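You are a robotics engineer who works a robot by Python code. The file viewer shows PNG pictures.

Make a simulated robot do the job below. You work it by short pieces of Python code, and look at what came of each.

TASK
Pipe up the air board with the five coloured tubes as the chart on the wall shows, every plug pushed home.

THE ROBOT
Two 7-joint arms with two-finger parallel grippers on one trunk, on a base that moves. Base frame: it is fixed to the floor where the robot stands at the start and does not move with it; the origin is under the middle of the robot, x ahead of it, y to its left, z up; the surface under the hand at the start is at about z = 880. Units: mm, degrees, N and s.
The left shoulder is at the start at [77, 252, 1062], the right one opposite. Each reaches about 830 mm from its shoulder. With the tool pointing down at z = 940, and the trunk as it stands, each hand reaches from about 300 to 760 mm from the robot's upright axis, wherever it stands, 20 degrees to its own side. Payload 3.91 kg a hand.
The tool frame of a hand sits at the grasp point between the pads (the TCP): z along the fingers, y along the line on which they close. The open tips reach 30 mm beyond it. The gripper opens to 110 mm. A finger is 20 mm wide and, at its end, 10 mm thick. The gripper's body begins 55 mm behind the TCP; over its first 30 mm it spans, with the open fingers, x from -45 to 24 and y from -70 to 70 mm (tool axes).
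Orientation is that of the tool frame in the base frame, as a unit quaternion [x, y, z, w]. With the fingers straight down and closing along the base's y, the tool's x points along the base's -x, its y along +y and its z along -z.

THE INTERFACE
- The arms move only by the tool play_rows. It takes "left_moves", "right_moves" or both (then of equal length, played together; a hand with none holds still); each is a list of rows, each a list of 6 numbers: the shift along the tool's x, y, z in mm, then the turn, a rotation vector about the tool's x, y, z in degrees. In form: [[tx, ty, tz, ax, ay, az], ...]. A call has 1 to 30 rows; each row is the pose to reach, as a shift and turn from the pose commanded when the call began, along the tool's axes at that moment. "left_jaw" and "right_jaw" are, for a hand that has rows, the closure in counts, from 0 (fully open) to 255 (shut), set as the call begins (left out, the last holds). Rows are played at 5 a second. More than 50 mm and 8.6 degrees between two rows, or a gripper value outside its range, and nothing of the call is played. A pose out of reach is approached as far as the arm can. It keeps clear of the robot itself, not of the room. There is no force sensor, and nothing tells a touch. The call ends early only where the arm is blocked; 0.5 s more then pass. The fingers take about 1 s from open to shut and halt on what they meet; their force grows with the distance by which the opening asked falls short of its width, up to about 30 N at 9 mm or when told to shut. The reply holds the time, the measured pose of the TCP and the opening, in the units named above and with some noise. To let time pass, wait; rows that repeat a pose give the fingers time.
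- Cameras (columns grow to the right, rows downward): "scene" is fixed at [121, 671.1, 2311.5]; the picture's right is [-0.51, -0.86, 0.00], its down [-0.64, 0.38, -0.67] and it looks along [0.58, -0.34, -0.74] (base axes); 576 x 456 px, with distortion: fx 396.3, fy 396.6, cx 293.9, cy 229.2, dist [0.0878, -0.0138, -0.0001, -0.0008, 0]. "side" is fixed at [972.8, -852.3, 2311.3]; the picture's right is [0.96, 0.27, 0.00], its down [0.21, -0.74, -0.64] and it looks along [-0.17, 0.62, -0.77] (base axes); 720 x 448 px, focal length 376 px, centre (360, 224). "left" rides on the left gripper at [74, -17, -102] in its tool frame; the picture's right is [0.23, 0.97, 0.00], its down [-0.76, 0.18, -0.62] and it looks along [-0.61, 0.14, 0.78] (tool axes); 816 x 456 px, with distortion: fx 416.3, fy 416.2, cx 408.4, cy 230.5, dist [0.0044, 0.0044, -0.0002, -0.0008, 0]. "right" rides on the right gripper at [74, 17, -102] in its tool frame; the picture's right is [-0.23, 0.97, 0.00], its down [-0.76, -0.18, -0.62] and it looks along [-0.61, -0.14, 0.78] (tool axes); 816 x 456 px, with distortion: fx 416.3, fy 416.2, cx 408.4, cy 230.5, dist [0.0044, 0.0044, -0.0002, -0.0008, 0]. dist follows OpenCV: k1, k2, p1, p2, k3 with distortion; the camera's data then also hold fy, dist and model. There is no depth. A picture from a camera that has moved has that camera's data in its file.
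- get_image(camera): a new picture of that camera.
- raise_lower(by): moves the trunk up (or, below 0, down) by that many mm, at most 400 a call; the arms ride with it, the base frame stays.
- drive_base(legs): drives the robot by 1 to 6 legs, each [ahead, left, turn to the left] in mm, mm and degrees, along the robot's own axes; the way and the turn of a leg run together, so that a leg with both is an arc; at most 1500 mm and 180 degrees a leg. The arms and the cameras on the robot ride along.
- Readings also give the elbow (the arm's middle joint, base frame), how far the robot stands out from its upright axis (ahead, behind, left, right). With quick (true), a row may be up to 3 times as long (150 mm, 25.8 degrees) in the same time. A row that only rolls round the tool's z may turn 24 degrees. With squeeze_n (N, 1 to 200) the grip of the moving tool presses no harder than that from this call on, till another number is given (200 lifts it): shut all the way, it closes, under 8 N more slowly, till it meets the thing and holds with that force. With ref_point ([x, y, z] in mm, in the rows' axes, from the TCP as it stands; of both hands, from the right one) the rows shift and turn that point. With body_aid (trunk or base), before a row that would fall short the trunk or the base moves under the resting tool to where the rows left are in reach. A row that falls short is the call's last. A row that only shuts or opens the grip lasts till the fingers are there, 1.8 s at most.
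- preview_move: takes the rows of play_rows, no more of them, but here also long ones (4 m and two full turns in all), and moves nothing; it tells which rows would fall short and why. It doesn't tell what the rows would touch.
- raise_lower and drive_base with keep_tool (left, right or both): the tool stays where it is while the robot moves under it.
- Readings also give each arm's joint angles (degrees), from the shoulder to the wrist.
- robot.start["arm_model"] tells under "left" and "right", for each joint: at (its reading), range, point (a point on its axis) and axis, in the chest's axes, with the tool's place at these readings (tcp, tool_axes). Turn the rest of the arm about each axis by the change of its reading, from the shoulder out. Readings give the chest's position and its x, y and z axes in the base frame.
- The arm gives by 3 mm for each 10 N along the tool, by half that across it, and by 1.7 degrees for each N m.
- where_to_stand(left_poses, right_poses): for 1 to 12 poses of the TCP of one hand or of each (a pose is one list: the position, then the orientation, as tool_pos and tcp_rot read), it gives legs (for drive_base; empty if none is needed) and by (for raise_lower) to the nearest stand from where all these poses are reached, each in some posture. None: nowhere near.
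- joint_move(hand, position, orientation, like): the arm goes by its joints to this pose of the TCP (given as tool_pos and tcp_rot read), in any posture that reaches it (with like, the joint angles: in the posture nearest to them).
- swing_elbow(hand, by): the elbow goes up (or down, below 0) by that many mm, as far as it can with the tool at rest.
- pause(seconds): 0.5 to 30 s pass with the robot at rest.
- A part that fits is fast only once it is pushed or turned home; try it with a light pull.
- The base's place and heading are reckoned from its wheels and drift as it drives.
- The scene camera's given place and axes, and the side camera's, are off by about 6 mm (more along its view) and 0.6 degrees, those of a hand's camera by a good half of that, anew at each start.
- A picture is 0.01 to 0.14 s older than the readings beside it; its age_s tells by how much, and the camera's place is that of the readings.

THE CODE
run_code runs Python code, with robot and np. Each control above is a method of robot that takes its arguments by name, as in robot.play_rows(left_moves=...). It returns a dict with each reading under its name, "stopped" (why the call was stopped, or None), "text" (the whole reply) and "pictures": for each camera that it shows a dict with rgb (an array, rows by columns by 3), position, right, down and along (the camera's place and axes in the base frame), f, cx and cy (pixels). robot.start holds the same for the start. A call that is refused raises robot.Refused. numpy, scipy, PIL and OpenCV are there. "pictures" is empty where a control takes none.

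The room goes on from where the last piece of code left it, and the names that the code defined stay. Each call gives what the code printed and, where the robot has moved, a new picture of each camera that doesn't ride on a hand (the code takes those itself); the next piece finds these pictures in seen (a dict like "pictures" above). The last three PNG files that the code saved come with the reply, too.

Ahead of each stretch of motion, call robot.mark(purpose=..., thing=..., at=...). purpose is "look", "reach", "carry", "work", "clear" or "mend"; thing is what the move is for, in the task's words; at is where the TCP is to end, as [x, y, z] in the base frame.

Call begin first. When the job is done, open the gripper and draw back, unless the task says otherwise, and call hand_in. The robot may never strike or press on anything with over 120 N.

Request:
begin()

```text
The code runs in /workdir/runs/start0.
time_s: 0.0
left_tool_pos: [472.0, 142.2, 1000.3]
left_tcp_rot: [0.001, 1.0, -0.002, -0.001]
left_width: 109.9
left_joint angles: [123.7, 33.4, -69.3, 106.8, -82.1, 110.1, -105.0]
left_elbow: [368.7, 411.0, 1080.0]
right_tool_pos: [560.4, -245.9, 999.7]
right_tcp_rot: [0.0, 1.0, 0.0, 0.0]
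right_width: 110.0
right_joint angles: [119.2, 38.2, -62.9, 88.8, -93.2, 115.2, -130.7]
right_elbow: [356.3, -439.0, 1059.8]
trunk travel left (down, up): [-325.0, 189.0]
robot x, y, heading: [3.3, 1.2, -0.1]
stands out: [612.0, 311.0, 483.0, 516.0]
chest position: [60.8, -0.7, 1073.0]
chest axes: [[0.8457, 0.0, -0.5337], [0.0, 1.0, 0.0], [0.5337, 0.0, 0.8457]]
at 0 s; pictures: scene, side
```

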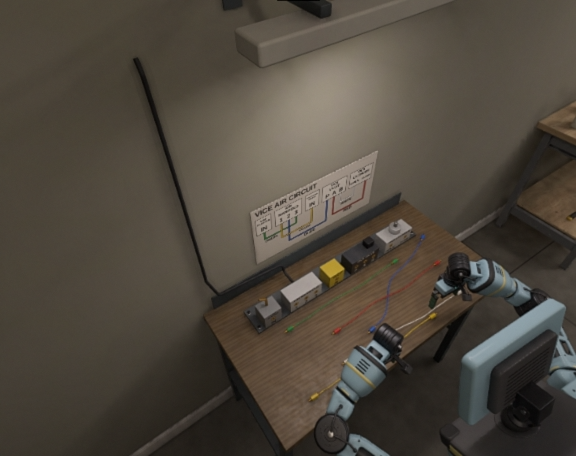

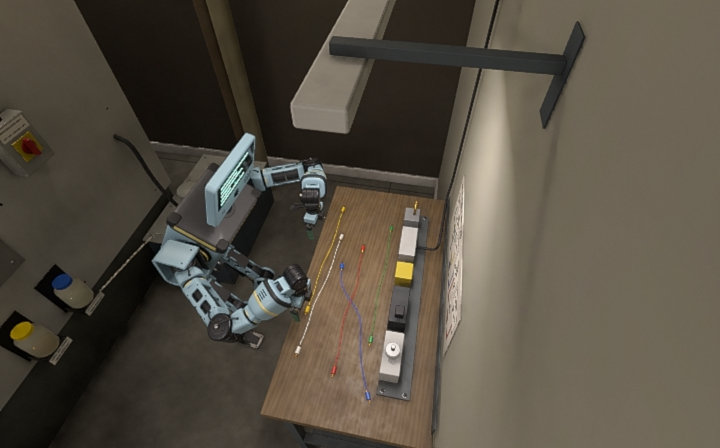

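```python
import cv2, pickle
from PIL import Image
print(robot.start.keys())
print(robot.start['arm_model'])
P={}
for c in ['scene','side','left','right']:
    r=robot.get_image(camera=c); P[c]=r['pictures'][c]
    print(c,{k:v for k,v in P[c].items() if k!='rgb'})
def save(name,rgb,box=None,s=1):
    if box: rgb=rgb[box[1]:box[3],box[0]:box[2]]
    if s!=1: rgb=cv2.resize(rgb,None,fx=s,fy=s,interpolation=cv2.INTER_CUBIC)
    Image.fromarray(rgb).save(name)
save('a.png',P['scene']['rgb'],(200,130,480,420),4)
save('b.png',P['left']['rgb'],None,1.5)
save('c.png',P['right']['rgb'],None,1.5)
```

```text
dict_keys(['stopped', 'text', 'time_s', 'left_tool_pos', 'left_tcp_rot', 'left_width', 'left_joint angles', 'left_elbow', 'right_tool_pos', 'right_tcp_rot', 'right_width', 'right_joint angles', 'right_elbow', 'trunk travel left (down, up)', 'robot x, y, heading', 'stands out', 'chest position', 'chest axes', 'pictures', 'arm_model'])
{'left': {'at': [123.69, 33.43, -69.26, 106.83, -82.13, 110.12, -104.99], 'range': [[-66.0, 170.0], [-23.0, 147.0], [-147.0, 147.0], [2.0, 144.0], [-164.0, 164.0], [-115.0, 115.0], [-172.0, 172.0]], 'point': [[20.0, 182.0, 0.0], [20.0, 252.0, 0.0], [89.3, 307.0, 46.2], [258.1, 411.9, 171.5], [282.1, 331.8, 231.3], [286.5, 142.5, 319.3], [315.8, 142.4, 272.7]], 'axis': [[0.0, -1.0, 0.0], [-0.5547, 0.0, 0.832], [-0.6944, -0.5509, -0.4629], [0.6811, -0.2956, -0.6699], [-0.0212, 0.9066, -0.4215], [0.8183, 0.258, 0.5137], [-0.5321, 0.0019, 0.8467]], 'slides': [False, False, False, False, False, False, False], 'tcp': [387.6, 142.1, 158.4], 'tool_axes': [[-0.8467, 0.0008, -0.5321], [0.0016, 1.0, -0.0012], [0.5321, -0.0019, -0.8467]]}, 'right': {'at': [119.21, 38.18, -62.86, 88.82, -93.24, 115.16, -130.67], 'range': [[-66.0, 170.0], [-23.0, 147.0], [-147.0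, 147.0], [2.0, 144.0], [-164.0, 164.0], [-115.0, 115.0], [-172.0, 172.0]], 'point': [[20.0, -182.0, 0.0], [20.0, -252.0, 0.0], [88.5, -313.7, 38.3], [256.1, -436.7, 147.7], [303.2, -388.2, 225.1], [359.9, -244.8, 365.9], [389.3, -244.8, 319.5]], 'axis': [[0.0, -1.0, 0.0], [0.4881, 0.0, -0.8728], [0.6861, -0.6181, 0.3837], [-0.6804, -0.3586, 0.6391], [0.2715, 0.6867, 0.6744], [-0.6411, 0.6516, -0.4054], [0.5343, -0.0003, -0.8453]], 'slides': [False, False, False, False, False, False, False], 'tcp': [461.4, -244.8, 205.3], 'tool_axes': [[-0.8453, -0.0001, -0.5343], [0.0001, 1.0, -0.0003], [0.5343, -0.0003, -0.8453]]}}
scene {'position': array([ 121. ,  671.1, 2311.5]), 'right': array([-0.5086, -0.861 ,  0.    ]), 'down': array([-0.6369,  0.3762, -0.6729]), 'along': array([ 0.5794, -0.3423, -0.7397]), 'f': 396.3, 'cx': 293.9, 'cy': 229.2, 'fy': 396.6, 'dist': array([ 0.0878, -0.0138, -0.0001, -0.0008,  0.    ]), 'model': 'radial', 'age_s': 0.022}
side {'position': array([ 972.8, -852.3, 2311.3]), 'right': array([0.9626, 0.2708, 0.    ]), 'down': array([ 0.2078, -0.7387, -0.6412]), 'along': array([-0.1736,  0.6172, -0.7674]), 'f': 376.3, 'cx': 360.0, 'cy': 224.0, 'age_s': 0.035}
left {'position': array([ 397.9,  124. , 1102.1]), 'right': array([-2.279e-01,  9.737e-01,  1.000e-04]), 'down': array([0.7621, 0.1783, 0.6224]), 'along': array([ 0.606 ,  0.1419, -0.7827]), 'f': 416.3, 'cx': 408.4, 'cy': 230.5, 'fy': 416.2, 'dist': array([ 0.0044,  0.0044, -0.0002, -0.0008,  0.    ]), 'model': 'radial', 'age_s': 0.049}
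right {'position': array([ 484.6, -226.7, 1102.2]), 'right': array([ 2.286e-01,  9.736e-01, -9.000e-04]), 'down': array([ 0.7606, -0.178 ,  0.6243]), 'along': array([ 0.6077, -0.1434, -0.7812]), 'f': 416.3, 'cx': 408.4, 'cy': 230.5, 'fy': 416.2, 'dist': array([ 0.0044,  0.0044, -0.0002, -0.0008,  0.    ]), 'model': 'radial', 'age_s': 0.031}
at 0 s; pictures: a.png, b.png, c.png
```

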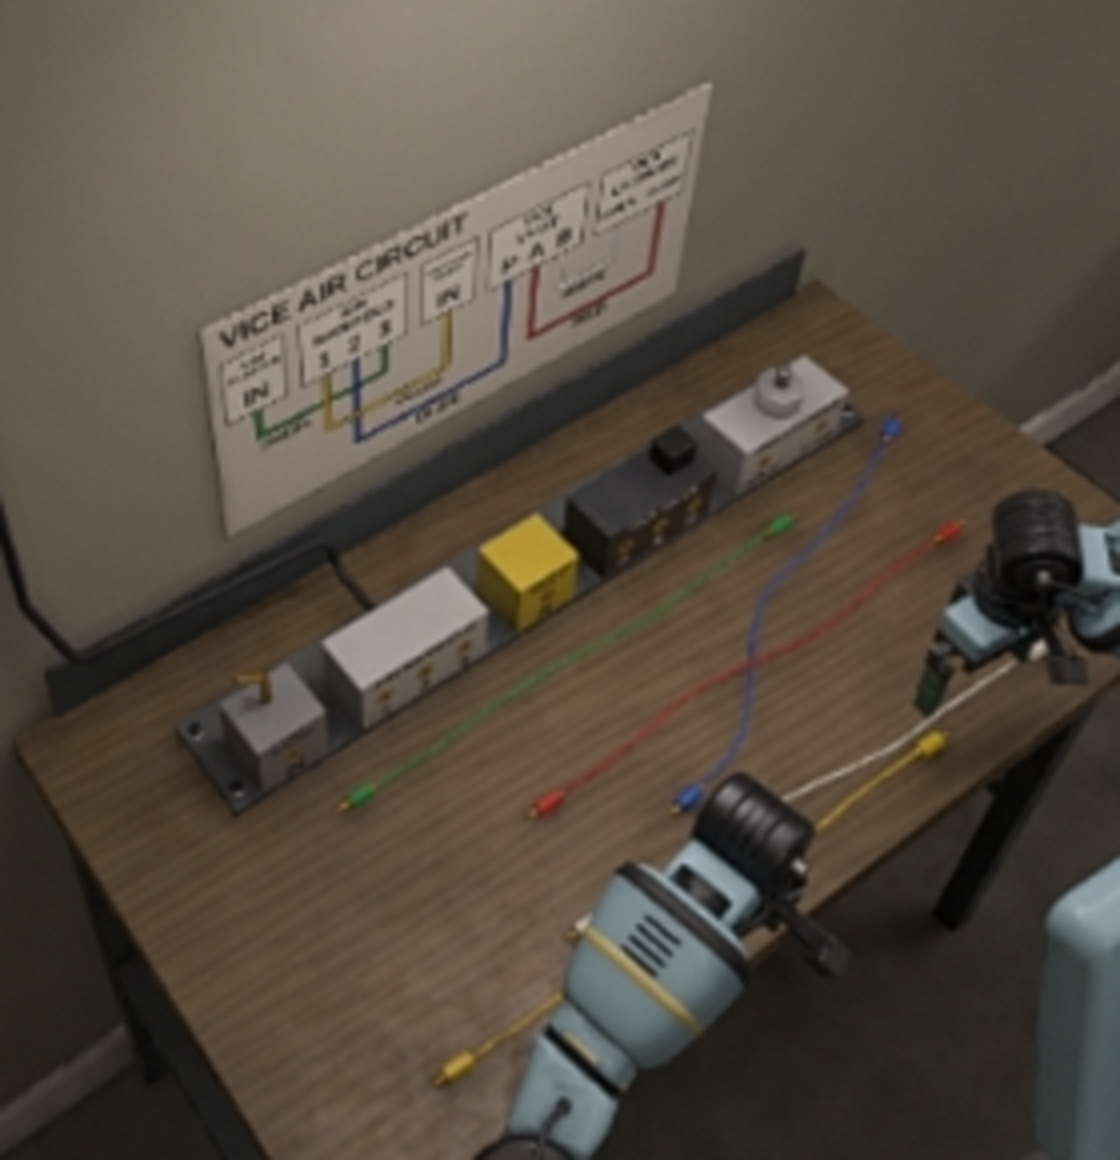

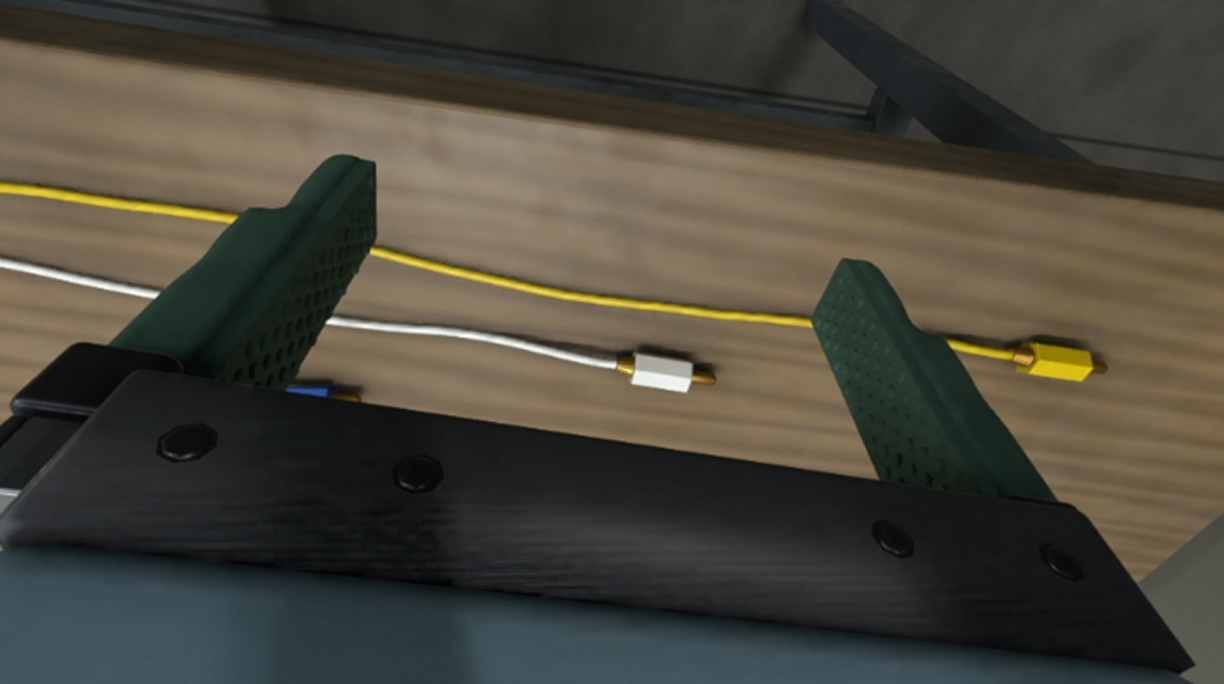

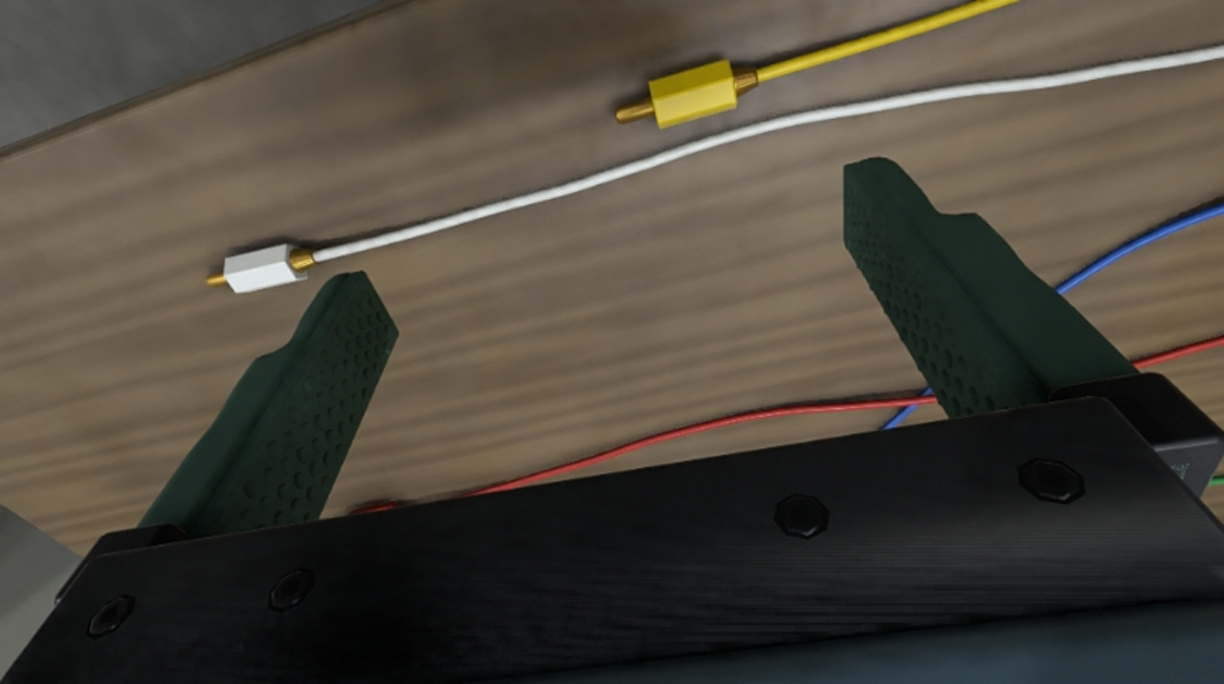

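```python
from scipy.spatial.transform import Rotation as Rot
def Kof(p): return np.array([[p['f'],0,p['cx']],[0,p.get('fy',p['f']),p['cy']],[0,0,1.]])
def Dof(p): return np.array(p.get('dist',np.zeros(5)),float)
def Rof(p):
    M=np.array([p['right'],p['down'],p['along']],float)
    u,s,vt=np.linalg.svd(M); return u@vt
def ray(p,uv):
    n=cv2.undistortPoints(np.array(uv,float).reshape(-1,1,2),Kof(p),Dof(p)).reshape(-1,2)
    d=np.c_[n,np.ones(len(n))]@Rof(p)
    return d/np.linalg.norm(d,axis=1,keepdims=True)
def proj(p,X):
    X=np.array(X,float).reshape(-1,3)
    c=(X-p['position'])@Rof(p).T
    uv,_=cv2.projectPoints(c,np.zeros(3),np.zeros(3),Kof(p),Dof(p))
    return uv.reshape(-1,2)
def onplane(p,uv,val,ax=2):
    d=ray(p,uv); t=(val-p['position'][ax])/d[:,ax]
    return p['position']+d*t[:,None]
def tri(obs):
    A=np.zeros((3,3));b=np.zeros(3);L=[]
    for p,uv in obs:
        d=ray(p,uv)[0];M=np.eye(3)-np.outer(d,d);A+=M;b+=M@p['position'];L.append((M,p['position']))
    X=np.linalg.solve(A,b)
    return X,[float(np.linalg.norm(M@(X-o))) for M,o in L]
def avgpic(c,n=8):
    ps=[robot.get_image(camera=c)['pictures'][c] for i in range(n)]
    p=dict(ps[0]); p['rgb']=np.mean([q['rgb'] for q in ps],0).round().astype(np.uint8)
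    for k in ['position','right','down','along']: p[k]=np.mean([q[k] for q in ps],0)
    return p
def ortho(p,o,eu,ev,W,H):
    U,V=np.meshgrid(np.arange(W),np.arange(H))
    X=np.array(o,float)+U[...,None]*np.array(eu,float)+V[...,None]*np.array(ev,float)
    c=(X.reshape(-1,3)-p['position'])@Rof(p).T
    x=c[:,0]/c[:,2];y=c[:,1]/c[:,2];r2=x*x+y*y;k=Dof(p)
    f=1+k[0]*r2+k[1]*r2**2
    xd=x*f+2*k[2]*x*y+k[3]*(r2+2*x*x); yd=y*f+k[2]*(r2+2*y*y)+2*k[3]*x*y
    K=Kof(p)
    mu=(K[0,0]*xd+K[0,2]);mv=(K[1,1]*yd+K[1,2]); mu[c[:,2]<=0]=-10
    return cv2.remap(p['rgb'],mu.reshape(H,W).astype(np.float32),mv.reshape(H,W).astype(np.float32),cv2.INTER_CUBIC)
S0=avgpic('scene');D0=avgpic('side')
def topview(p,z=886,x0=1150,x1=400,y0=550,y1=-650,s=1.0):
    im=ortho(p,[x0,y0,z],[0,-1/s,0],[-1/s,0,0],int((y0-y1)*s),int((x0-x1)*s)).copy()
    for y in range(int(y1//100*100),y0+1,100):
        u=int((y0-y)*s);cv2.line(im,(u,0),(u,8),(255,255,255),1);cv2.putText(im,str(y),(u-15,22),0,0.4,(255,255,255),1)
    for x in range(int(x1//100*100),x0+1,100):
        v=int((x0-x)*s);cv2.line(im,(0,v),(8,v),(255,255,255),1);cv2.putText(im,str(x),(10,v+4),0,0.4,(255,255,255),1)
    return im
save('a.png',topview(S0));save('b.png',topview(D0))
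save('c.png',S0['rgb'],(240,140,390,275),8)
```

```text
at 0 s; pictures: a.png, b.png, c.png
```

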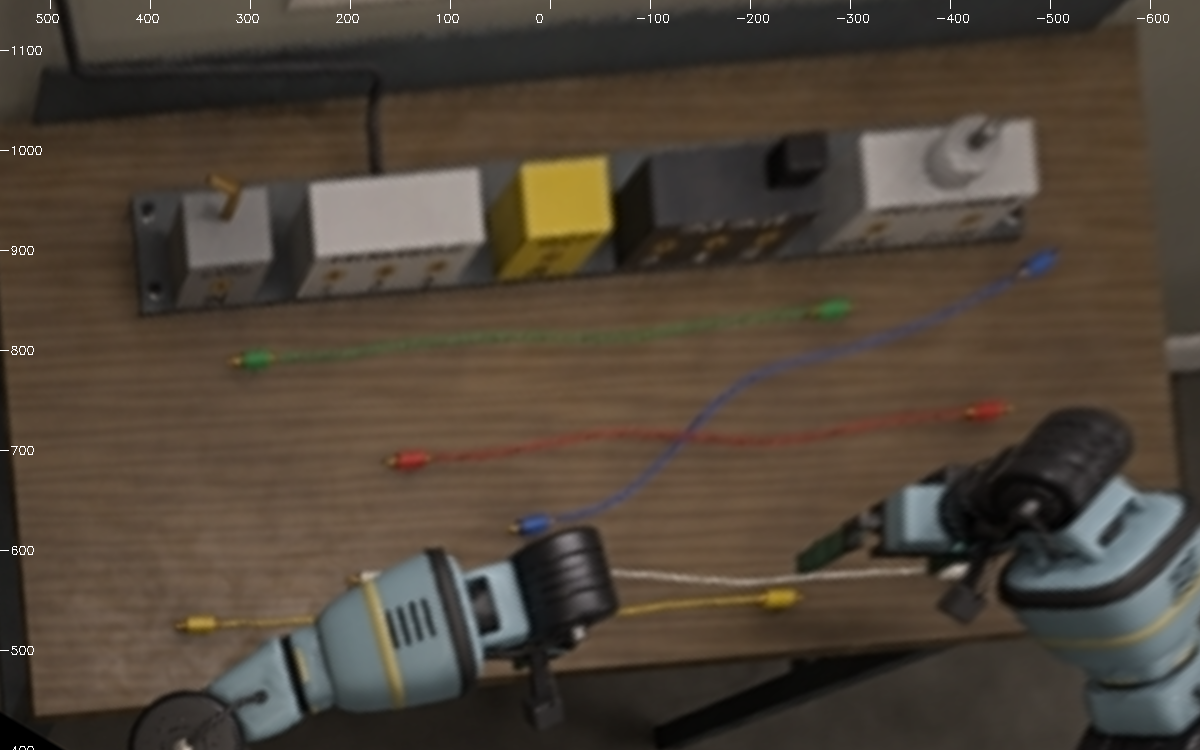

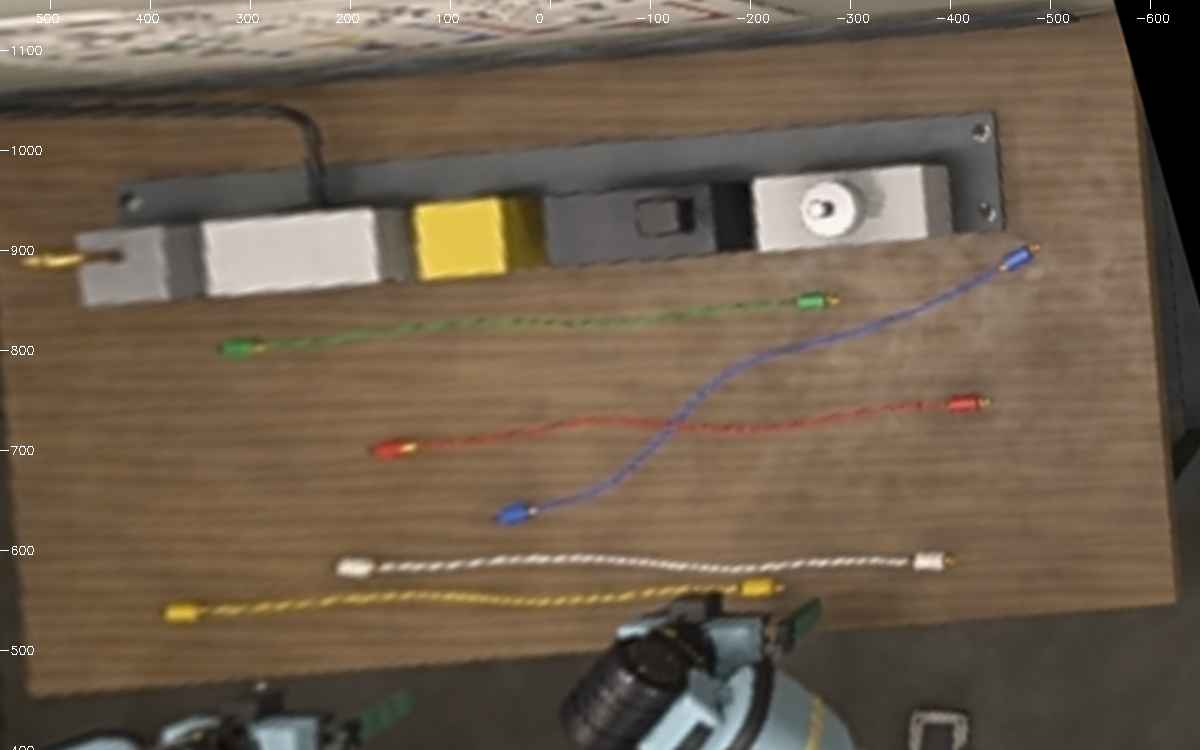

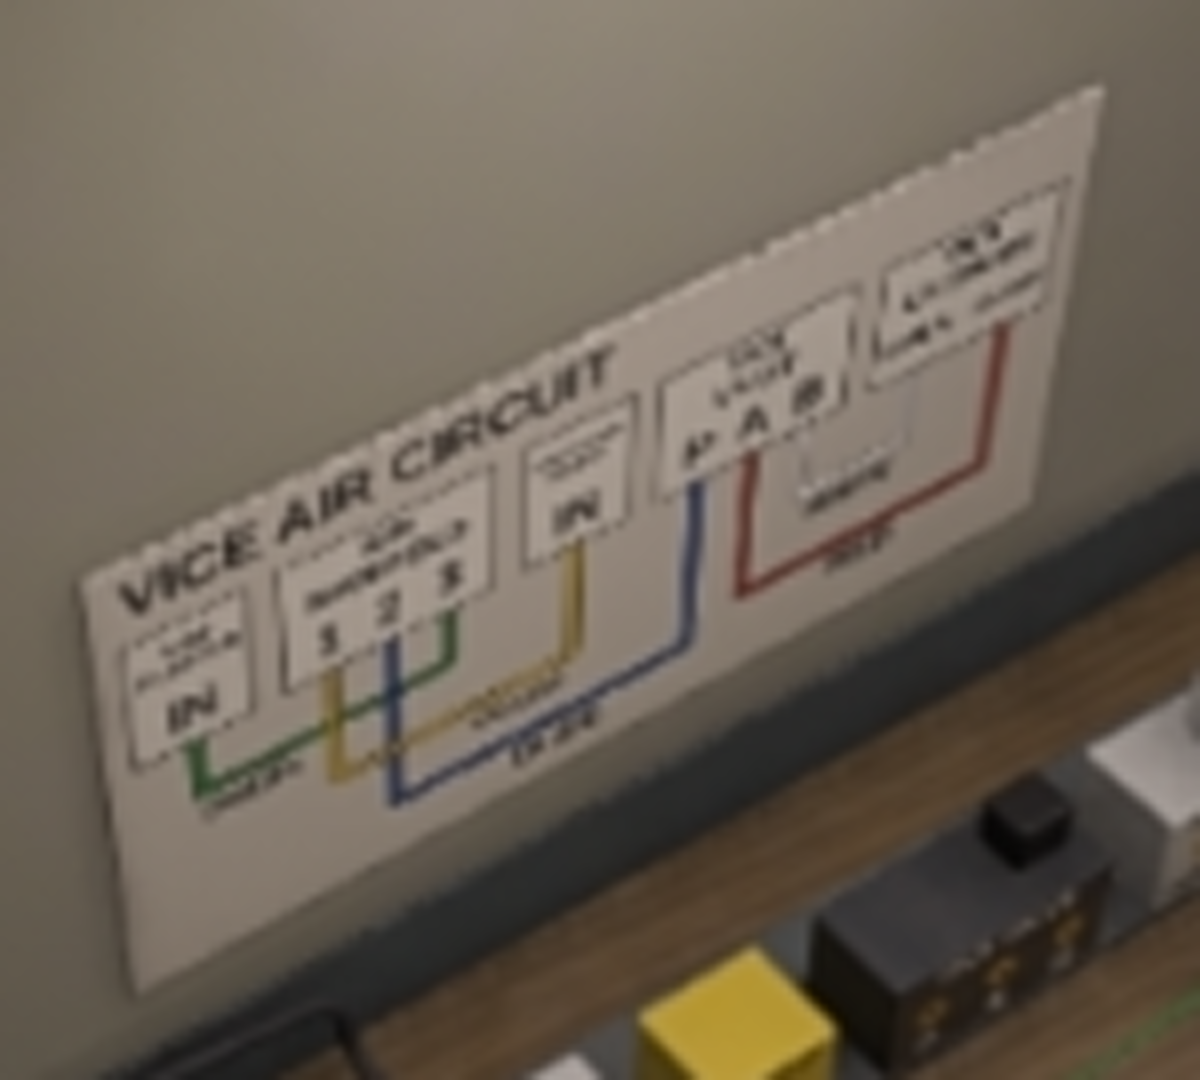

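```python
L0=avgpic('left',4);R0=avgpic('right',4)
def crop(p,c,w,h,s):
    x0=int(c[0]-w/2);y0=int(c[1]-h/2)
    im=cv2.warpAffine(p['rgb'],np.array([[s,0,-x0*s+(s-1)/2],[0,s,-y0*s+(s-1)/2]],float),(int(w*s),int(h*s)),flags=cv2.INTER_CUBIC)
    st=10 if s>=4 else 20 if s>=2.5 else 50
    for x in range((x0//st+1)*st,x0+w,st):
        u=int((x-x0)*s+(s-1)/2);cv2.line(im,(u,0),(u,6),(0,255,255),1);cv2.putText(im,str(x),(u-12,17),0,0.35,(0,255,255),1)
    for y in range((y0//st+1)*st,y0+h,st):
        v=int((y-y0)*s+(s-1)/2);cv2.line(im,(0,v),(6,v),(0,255,255),1);cv2.putText(im,str(y),(8,v+4),0,0.35,(0,255,255),1)
    return im
a=np.vstack([np.hstack([crop(R0,(460,62),120,80,5),crop(R0,(175,180),120,80,5)]),np.hstack([crop(R0,(600,270),120,80,5),crop(L0,(445,248),120,80,5)])])
save('a.png',a)
save('b.png',np.vstack([crop(S0,(290,300),110,70,10),crop(S0,(370,250),110,70,10)]))
save('c.png',crop(D0,(400,300),90,220,6))
```

```text
at 0 s; pictures: a.png, b.png, c.png
```

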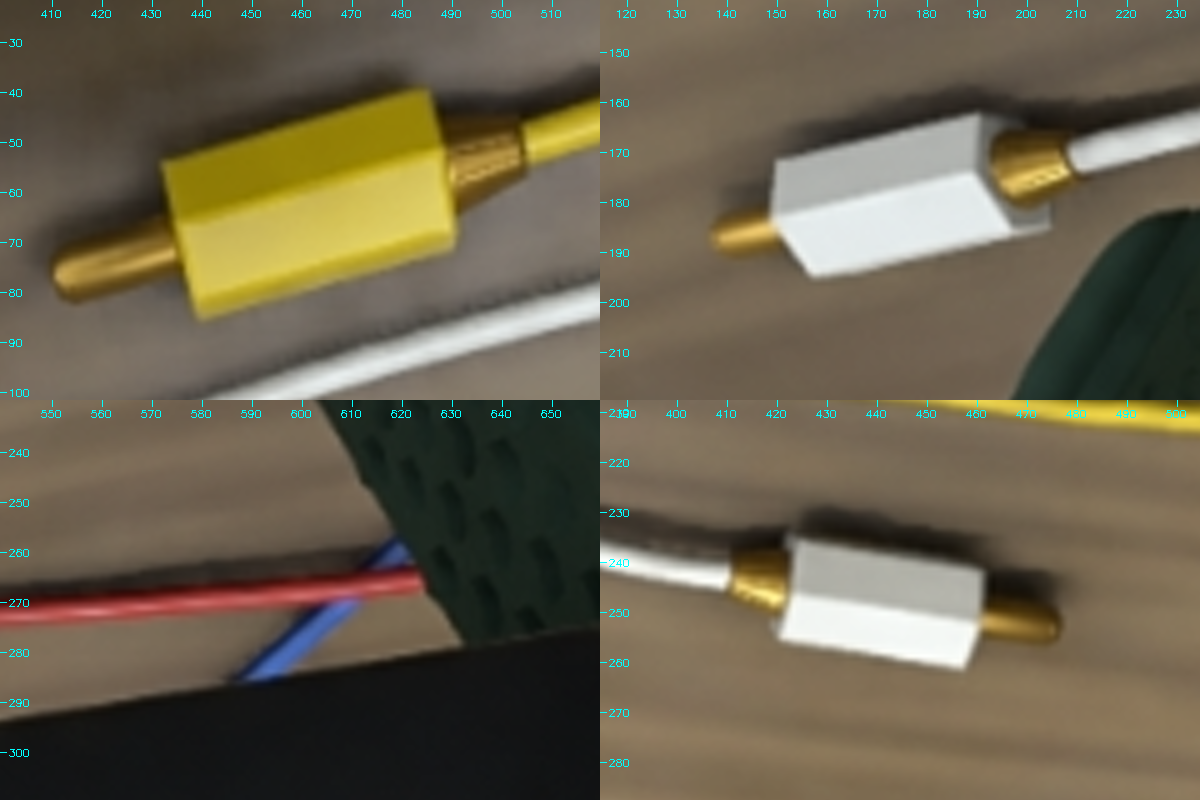

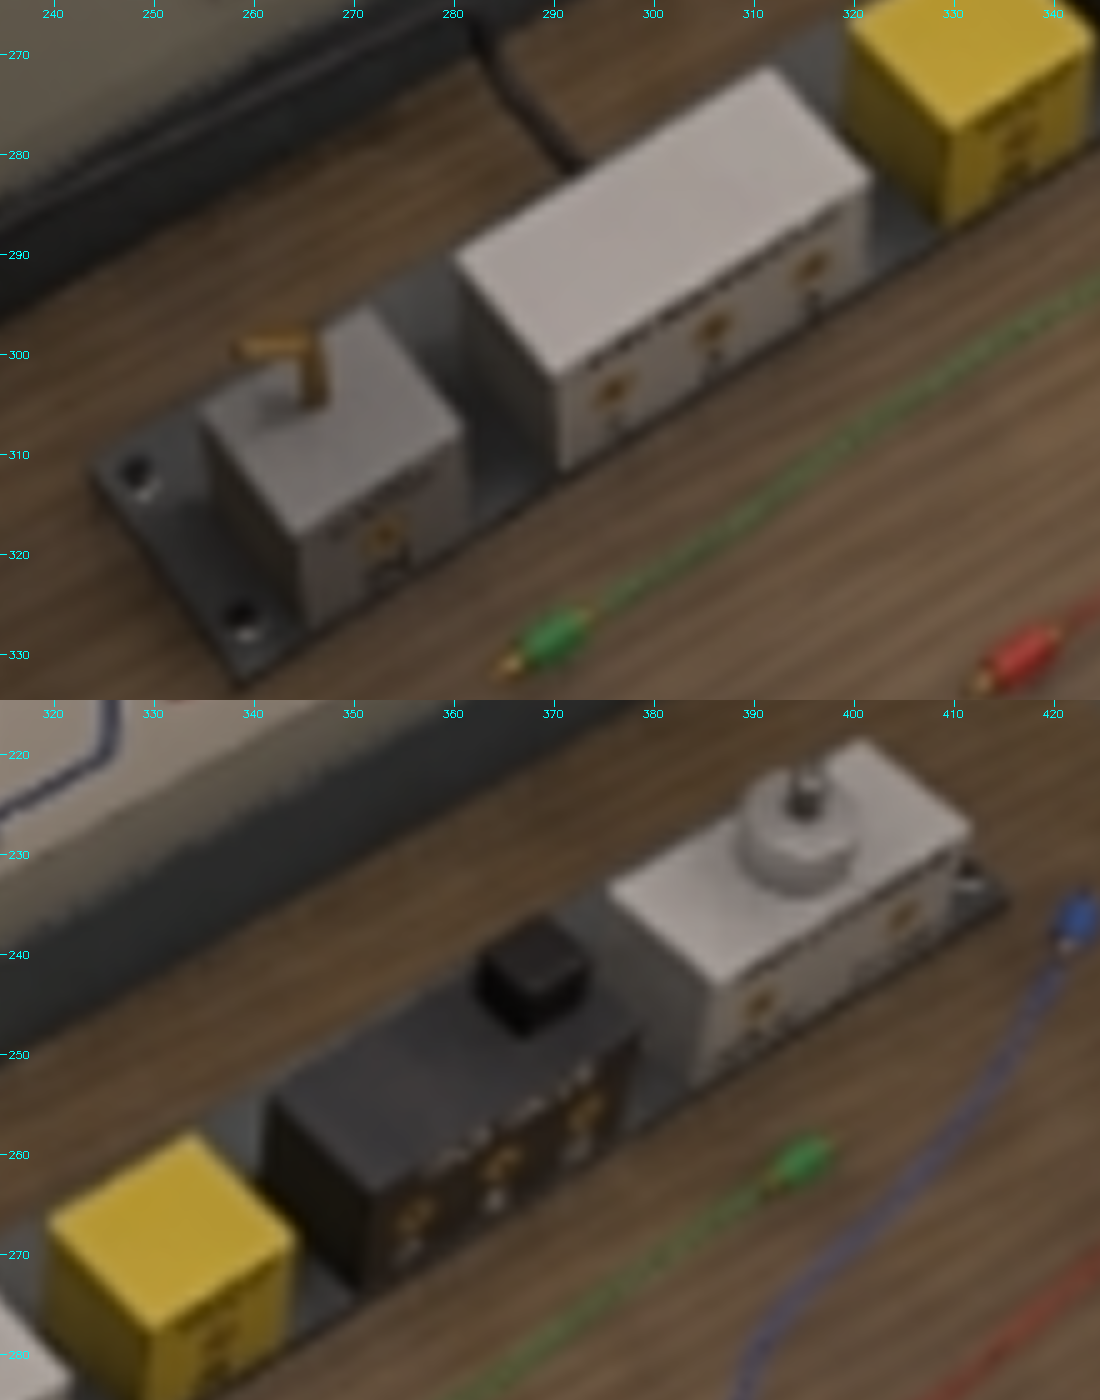

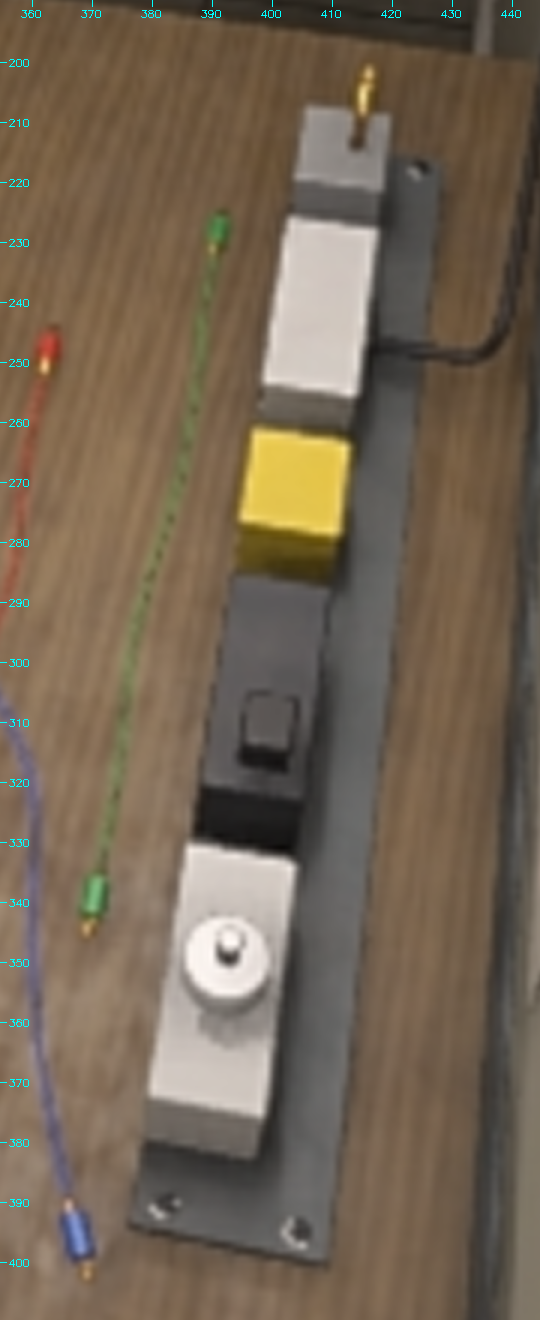

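```python
np.set_printoptions(precision=1,suppress=True,linewidth=160)
F={'blFL':((264.3,317.3),(405,207)),'blFR':((281,307),(403.5,219.5)),'mFL':((290,302),(402.3,225.5)),'mFR':((321.5,282),(398,253.5)),'yFL':((329.5,277),(396.5,260.7)),'yFR':((344,268.3),(394.5,276.5)),'cFL':((386,242.3),(385.7,330.3)),'cFR':((411.7,227.3),(379.3,372)),'cBR':((400.7,218.5),(398.7,375)),'knob':((368.3,240),(399.5,309.5)),'rod':((395.7,222),(392.7,346)),'noz':((258,299.5),(416,201)),'gL':((289.5,328.3),(390.7,227.7)),'gR':((395,260.3),(370.3,338.7)),'bR':((422.3,236.3),(367.3,394.3)),'rL':((336.5,330.3),(362.3,247)),'plateFR':((415.7,235),(376,393.5))}
T={}
for k,(a,b) in F.items():
    X,e=tri([(S0,a),(D0,b)]);T[k]=X;print(k,X,np.array(e))
pts=np.array([T[k] for k in ['blFL','blFR','mFL','mFR','yFL','yFR','cFL','cFR']])
c=np.polyfit(pts[:,1],pts[:,0],1);print(c[0]*1000,c[1],np.degrees(np.arctan(c[0])))
n=np.array([1,-c[0],0]);n/=np.linalg.norm(n);p0=np.array([c[1],0,0])
portsS={'BL':(273,318.3),'M1':(296,303.5),'M2':(306,297.3),'M3':(315.8,291.2),'SW':(336.5,278.3),'P':(356,266),'A':(364.7,260.8),'B':(373.2,255.6),'OP':(390.7,245),'CL':(405,236.2)}
for k,uv in portsS.items():
    d=ray(S0,uv)[0];t=((p0-S0['position'])@n)/(d@n);print(k,S0['position']+t*d)
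# plug dims from right camera
for nm,p,uvs in [('yR',R0,[(410,77),(435.5,70),(489,55.5),(505,50)]),('wR',R0,[(136.5,187),(153,184),(196,173),(209,170)]),('wL',L0,[(477,253),(459.5,250),(421,245),(410.5,242.5)])]:
    X=onplane(p,uvs,887);print(nm,X,np.linalg.norm(np.diff(X,axis=0),axis=1))
print(onplane(R0,[(432,53.5),(439,85.5)],887))
```

```text
blFL [844.7 379.8 973.9] [6.5 6.5]
blFR [853.1 302.9 970.6] [6.6 6.6]
mFL [854.3 262.8 973. ] [7.7 7.7]
mFR [869.2 104.4 972.2] [6.2 6.2]
yFL [871.3  63.8 975.2] [6. 6.]
yFR [879.3 -14.3 972.6] [6.5 6.5]
cFL [ 898.8 -254.3  976.3] [5.6 5.6]
cFR [ 911.  -410.3  976.9] [7.1 7.1]
cBR [ 977.8 -403.   979.1] [7.4 7.4]
knob [ 930.6 -174.6 1008.4] [7.1 7.1]
rod [ 938.1 -328.7 1030.8] [5.9 5.9]
noz [ 892.2  377.9 1031.2] [6.2 6.2]
gL [795.8 300.2 893.8] [8.1 8.1]
gR [ 842.5 -271.7  901. ] [8.6 8.6]
bR [ 885.4 -472.5  903.9] [7.3 7.3]
rL [693.9 148.1 897.7] [8.6 8.6]
plateFR [ 913.3 -459.3  894.3] [8.2 8.2]
-83.64902605203689 877.2599358443539 -4.781604337380142
BL [849.1 336.6 913.5]
M1 [858.4 225.5 917.3]
M2 [862.6 175.3 917.4]
M3 [866.8 124.8 917.7]
SW [876.1  14.1 918.9]
P [885.2 -95.  921.5]
A [ 889.4 -145.7  920.5]
B [ 893.7 -196.1  920.6]
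OP [ 902.6 -303.4  919.9]
CL [ 910.2 -394.   920.8]
yR [[ 554.5 -242.4  887. ]
 [ 554.  -229.1  887. ]
 [ 553.2 -202.   887. ]
 [ 552.4 -194.1  887. ]] [13.4 27.1  8. ]
wR [[ 581.3 -419.6  887. ]
 [ 581.6 -408.6  887. ]
 [ 580.6 -379.2  887. ]
 [ 580.5 -370.6  887. ]] [11.  29.4  8.6]
wL [[573.  213.6 887. ]
 [573.1 201.  887. ]
 [574.7 174.2 887. ]
 [574.2 166.7 887. ]] [12.6 26.9  7.5]
[[ 545.8 -229.3  887. ]
 [ 562.1 -228.8  887. ]]
at 0 s; pictures: none, as the robot has not moved
```

```python
st=robot.start
def pose(r,h): return np.array(r[h+'_tool_pos'],float),Rot.from_quat(r[h+'_tcp_rot']).as_matrix()
def camtool(p,r,h):
    t,Rm=pose(r,h);q=dict(p)
    q['position']=(p['position']-t)@Rm
    for k in ['right','down','along']: q[k]=p[k]@Rm
    return q
LT=camtool(L0,st,'left');RT=camtool(R0,st,'right')
np.set_printoptions(precision=3)
for q in (LT,RT): print([q[k] for k in ['position','right','down','along']])
np.set_printoptions(precision=1)
print('housing L',onplane(LT,np.array([(135,370),(1075,505),(0,535),(1195,665),(80,343),(175,355),(10,405)])/1.5,24,0))
print('housing L z',onplane(LT,np.array([(135,370),(1075,505),(80,343),(175,355)])/1.5,-55,2))
print('tips L',onplane(LT,np.array([(376,163),(376,245)])/1.5,-55,1),onplane(LT,np.array([(841,260),(812,318)])/1.5,55,1))
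print('tips R',onplane(RT,np.array([(364,272),(399,333)])/1.5,-55,1),onplane(RT,np.array([(844,166),(844,245)])/1.5,55,1))
AM=st['arm_model']
def fk(h,q):
    m=AM[h];Rm=np.eye(3);t=np.zeros(3);pts=[];axs=[]
    for i in range(7):
        a=np.array(m['axis'][i]);a=a/np.linalg.norm(a);p=np.array(m['point'][i])
        pts.append(Rm@p+t);axs.append(Rm@a)
        Ri=Rot.from_rotvec(a*np.radians(q[i]-m['at'][i])).as_matrix()
        t=t+Rm@(p-Ri@p);Rm=Rm@Ri
    return Rm@np.array(m['tcp'])+t,Rm@np.array(m['tool_axes']).T,np.array(pts),np.array(axs)
C0=np.array(st['chest position']);CA=np.array(st['chest axes']).T
for h in ['left','right']:
    p,Rm,pts,_=fk(h,AM[h]['at']);print(C0+CA@p,CA@Rm,(C0+pts@CA.T))
def ori(yaw,tilt,roll=0):
    # yaw: heading of the plug's stem; tilt: fingers lean forward along the stem
    return (Rot.from_euler('z',yaw,degrees=True)*Rot.from_euler('x',roll,degrees=True)*Rot.from_euler('y',-tilt,degrees=True)).as_matrix()@np.diag([-1.,1,-1])
def PZ(p,Rm): return [float(x) for x in p]+[float(x) for x in Rot.from_matrix(Rm).as_quat()]
print(ori(0,20))
Lp=[PZ((797,292,910),ori(93,15)),PZ((825,335,948),ori(4.8,15)),PZ((865,-148,948),ori(4.8,15)),PZ((868,-198,948),ori(4.8,15)),PZ((530,350,910),ori(92,15)),PZ((575,180,910),ori(92,15)),PZ((630,15,910),ori(95,15))]
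Rp=[PZ((843,-268,910),ori(-87,15)),PZ((842,123,948),ori(4.8,15)),PZ((885,-396,948),ori(4.8,15)),PZ((885,-475,910),ori(-63,15)),PZ((554,-208,910),ori(-88,15)),PZ((581,-385,910),ori(-88,15))]
print(robot.where_to_stand(left_poses=Lp,right_poses=Rp))
```

```text
[array([  74.266,  -18.755, -101.578]), array([ 0.23 ,  0.973, -0.004]), array([-0.76 ,  0.177, -0.625]), array([-0.607,  0.146,  0.781])]
[array([  75.8,   19.2, -102.5]), array([-0.229,  0.974,  0.001]), array([-0.761, -0.178, -0.624]), array([-0.608, -0.143,  0.781])]
housing L [[ 24.  -55.1 -54.5]
 [ 24.   53.8 -52.2]
 [ 24.  -54.1 -73.2]
 [ 24.   54.5 -71.9]
 [ 24.  -61.5 -52.1]
 [ 24.  -52.9 -51.6]
 [ 24.  -61.7 -61. ]]
housing L z [[ 24.5 -54.8 -55. ]
 [ 26.8  49.7 -55. ]
 [ 27.  -58.9 -55. ]
 [ 27.4 -50.6 -55. ]]
tips L [[ 11.7 -55.   26.3]
 [ -8.5 -55.   26.2]] [[ 9.6 55.  32. ]
 [-7.8 55.  31. ]]
tips R [[ 13.6 -55.   22. ]
 [ -5.  -55.   22.2]] [[12.7 55.  25.7]
 [-7.1 55.  25.8]]
[ 473.1  141.4 1000.1] [[-1.  0. -0.]
 [ 0.  1. -0.]
 [ 0. -0. -1.]] [[  77.7  181.3 1062.3]
 [  77.7  251.3 1062.3]
 [ 161.   306.3 1064.4]
 [ 370.6  411.2 1080.3]
 [ 422.8  331.1 1118.1]
 [ 473.5  141.8 1190.1]
 [ 473.4  141.7 1135.1]]
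[ 560.6 -245.5 1000.4] [[-1. -0.  0.]
 [-0.  1. -0.]
 [-0. -0. -1.]] [[  77.7 -182.7 1062.3]
 [  77.7 -252.7 1062.3]
 [ 156.1 -314.4 1058.2]
 [ 356.2 -437.4 1061.2]
 [ 437.4 -388.9 1101.5]
 [ 560.4 -245.5 1190.4]
 [ 560.5 -245.5 1135.4]]
[[-0.9  0.   0.3]
 [ 0.   1.   0. ]
 [-0.3  0.  -0.9]]
{'stopped': None, 'text': 'legs: None\nby: None', 'legs': None, 'by': None, 'pictures': {}}
at 0 s; pictures: scene, side
```

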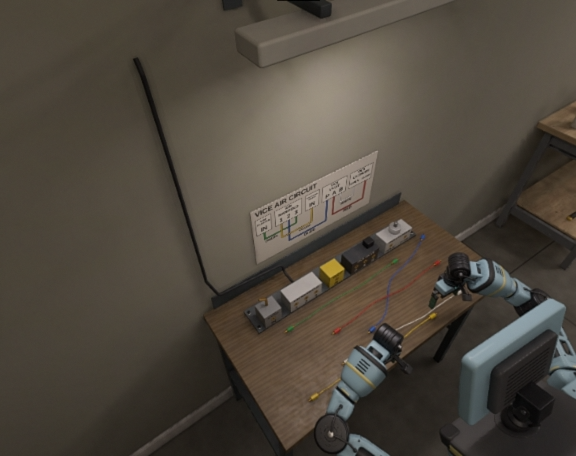

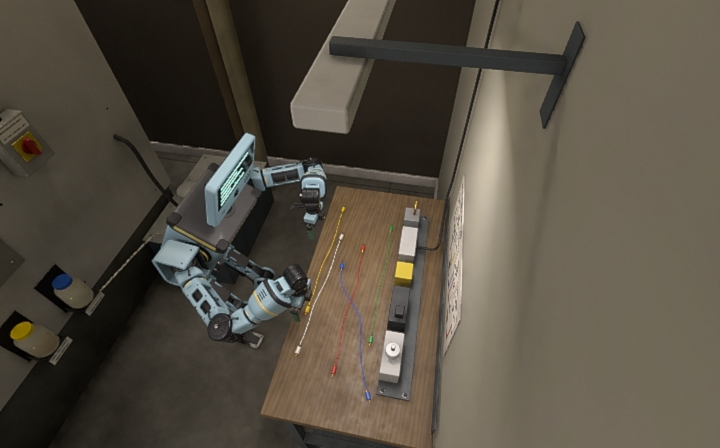

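```python
def fkf(h,q):
    m=AMn[h];Rm=np.eye(3);t=np.zeros(3);pts=np.zeros((7,3));axs=np.zeros((7,3))
    for i in range(7):
        a=m['a'][i];p=m['p'][i];pts[i]=Rm@p+t;axs[i]=Rm@a
        th=np.radians(q[i]-m['at'][i]);K=m['K'][i]
        Ri=np.eye(3)+np.sin(th)*K+(1-np.cos(th))*m['K2'][i]
        t=t+Rm@(p-Ri@p);Rm=Rm@Ri
    return Rm@m['tcp']+t,Rm@m['ta'],pts,axs
AMn={}
for h in AM:
    a=np.array(AM[h]['axis']);a/=np.linalg.norm(a,axis=1,keepdims=True)
    K=[np.array([[0,-v[2],v[1]],[v[2],0,-v[0]],[-v[1],v[0],0]]) for v in a]
    u,s,vt=np.linalg.svd(np.array(AM[h]['tool_axes']).T)
    AMn[h]=dict(a=a,p=np.array(AM[h]['point']),at=np.array(AM[h]['at']),K=K,K2=[k@k for k in K],tcp=np.array(AM[h]['tcp']),ta=u@vt,rg=np.array(AM[h]['range']))
def ik(h,p,Rm,Cp,Ca,q0=None,it=60):
    m=AMn[h];pc=Ca.T@(np.array(p)-Cp);Rc=Ca.T@Rm
    q=np.array(m['at'] if q0 is None else q0,float);lo,hi=m['rg'].T;mid=(lo+hi)/2;hw=(hi-lo)/2
    for k in range(it):
        t,Rr,pts,axs=fkf(h,q)
        e=np.r_[pc-t,200*cv2.Rodrigues(Rc@Rr.T)[0].ravel()]
        J=np.vstack([np.cross(axs,t-pts).T,200*axs.T])
        z=(q-mid)/hw;W=np.diag(np.maximum(1-z**8,0.02))
        Ji=W@J.T@np.linalg.inv(J@W@J.T+30*np.eye(6))
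        g=-z**7*0.15*(k<it-10)
        dq=Ji@e+(np.eye(7)-Ji@J)@g
        dq*=min(1,0.3/max(abs(dq).max(),1e-9))
        q=np.clip(q+np.degrees(dq),lo,hi)
    t,Rr,pts,axs=fkf(h,q);e=np.r_[pc-t,200*cv2.Rodrigues(Rc@Rr.T)[0].ravel()]
    return q,np.linalg.norm(e),np.minimum(q-lo,hi-q).min(),Cp+pts@Ca.T
def chestat(bx,by,hd,dz=0):
    Rz=Rot.from_euler('z',hd,degrees=True).as_matrix()
    return np.array([bx,by,dz])+Rz@(C0-np.array([3.3,1.2,0])),Rz@CA
def plugpose(c,yaw,tilt,d=23):
    Rm=ori(yaw,tilt);return np.array(c,float)-d*Rm[:,2],Rm
def jobs(t):
    port={'BL':(849,337),'M1':(858,226),'M2':(863,175),'M3':(867,125),'SW':(876,14),'P':(885,-95),'A':(889,-146),'B':(894,-196),'OP':(903,-303),'CL':(910,-394)}
    ins=lambda k:plugpose((port[k][0]-16,port[k][1]-1,922),4.8,t)
    g=lambda x,y,a:plugpose((x,y,887),a,t)
    return {'G':[('left',g(797,300,93)),('right',g(843,-275,-87)),('left',ins('BL')),('right',ins('M3'))],
     'R':[('left',g(695,150,93)),('right',g(742,-428,-87)),('left',ins('A')),('right',ins('CL'))],
     'B':[('left',g(630,25,100)),('right',g(888,-480,-63)),('left',ins('M2')),('right',ins('P'))],
     'W':[('left',g(574,188,91)),('right',g(581,-394,-89)),('left',ins('B')),('right',ins('OP'))],
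     'Y':[('left',g(530,360,92)),('right',g(554,-216,-88)),('left',ins('M1')),('right',ins('SW'))]}
for t in (15,):
  J=jobs(t)
  for dz in (0,120):
    for bx in (180,260):
      Cp,Ca=chestat(bx,-30,4.8,dz);s=''
      for k,v in J.items():
        s+=' '+k+':'
        for h,(p,Rm) in v:
            q,e,mg,pts=ik(h,p,Rm,Cp,Ca);s+=' %3d'%mg if e<2 else ' x%02d'%min(e,99)
      print(t,dz,bx,s)
print(onplane(D0,[(262,343),(248,335)],30),onplane(D0,[(272,195),(268,205)],300))
save('a.png',crop(D0,(240,260),200,220,5))
save('b.png',crop(S0,(480,370),200,180,5))
```

```text
15 0 180  G:  21  20  22 x15 R:  22  17 x99   7 B:  23  25  31  30 W:  20  10 x99  20 Y:  10   9  31  23
15 0 260  G:  20  20  29  12 R:  22  14 x33  18 B:  24  22  29  29 W:   4 x22 x99  28 Y: x23 x30  29  29
15 120 180  G:  27  26  24 x98 R:  26  25 x99   8 B:  26  35  40  37 W:  22  13 x99  21 Y:  13  11  36  23
15 120 260  G:  26  25  35  12 R:  26  22 x32  20 B:  28  30  36  34 W:   7 x08 x99  33 Y: x08 x13  37  32
[[ 129.5 -116.1   30. ]
 [  21.6  -92.2   30. ]] [[-189.1  858.8  300. ]
 [-175.   757.6  300. ]]
at 0 s; pictures: a.png, b.png
```

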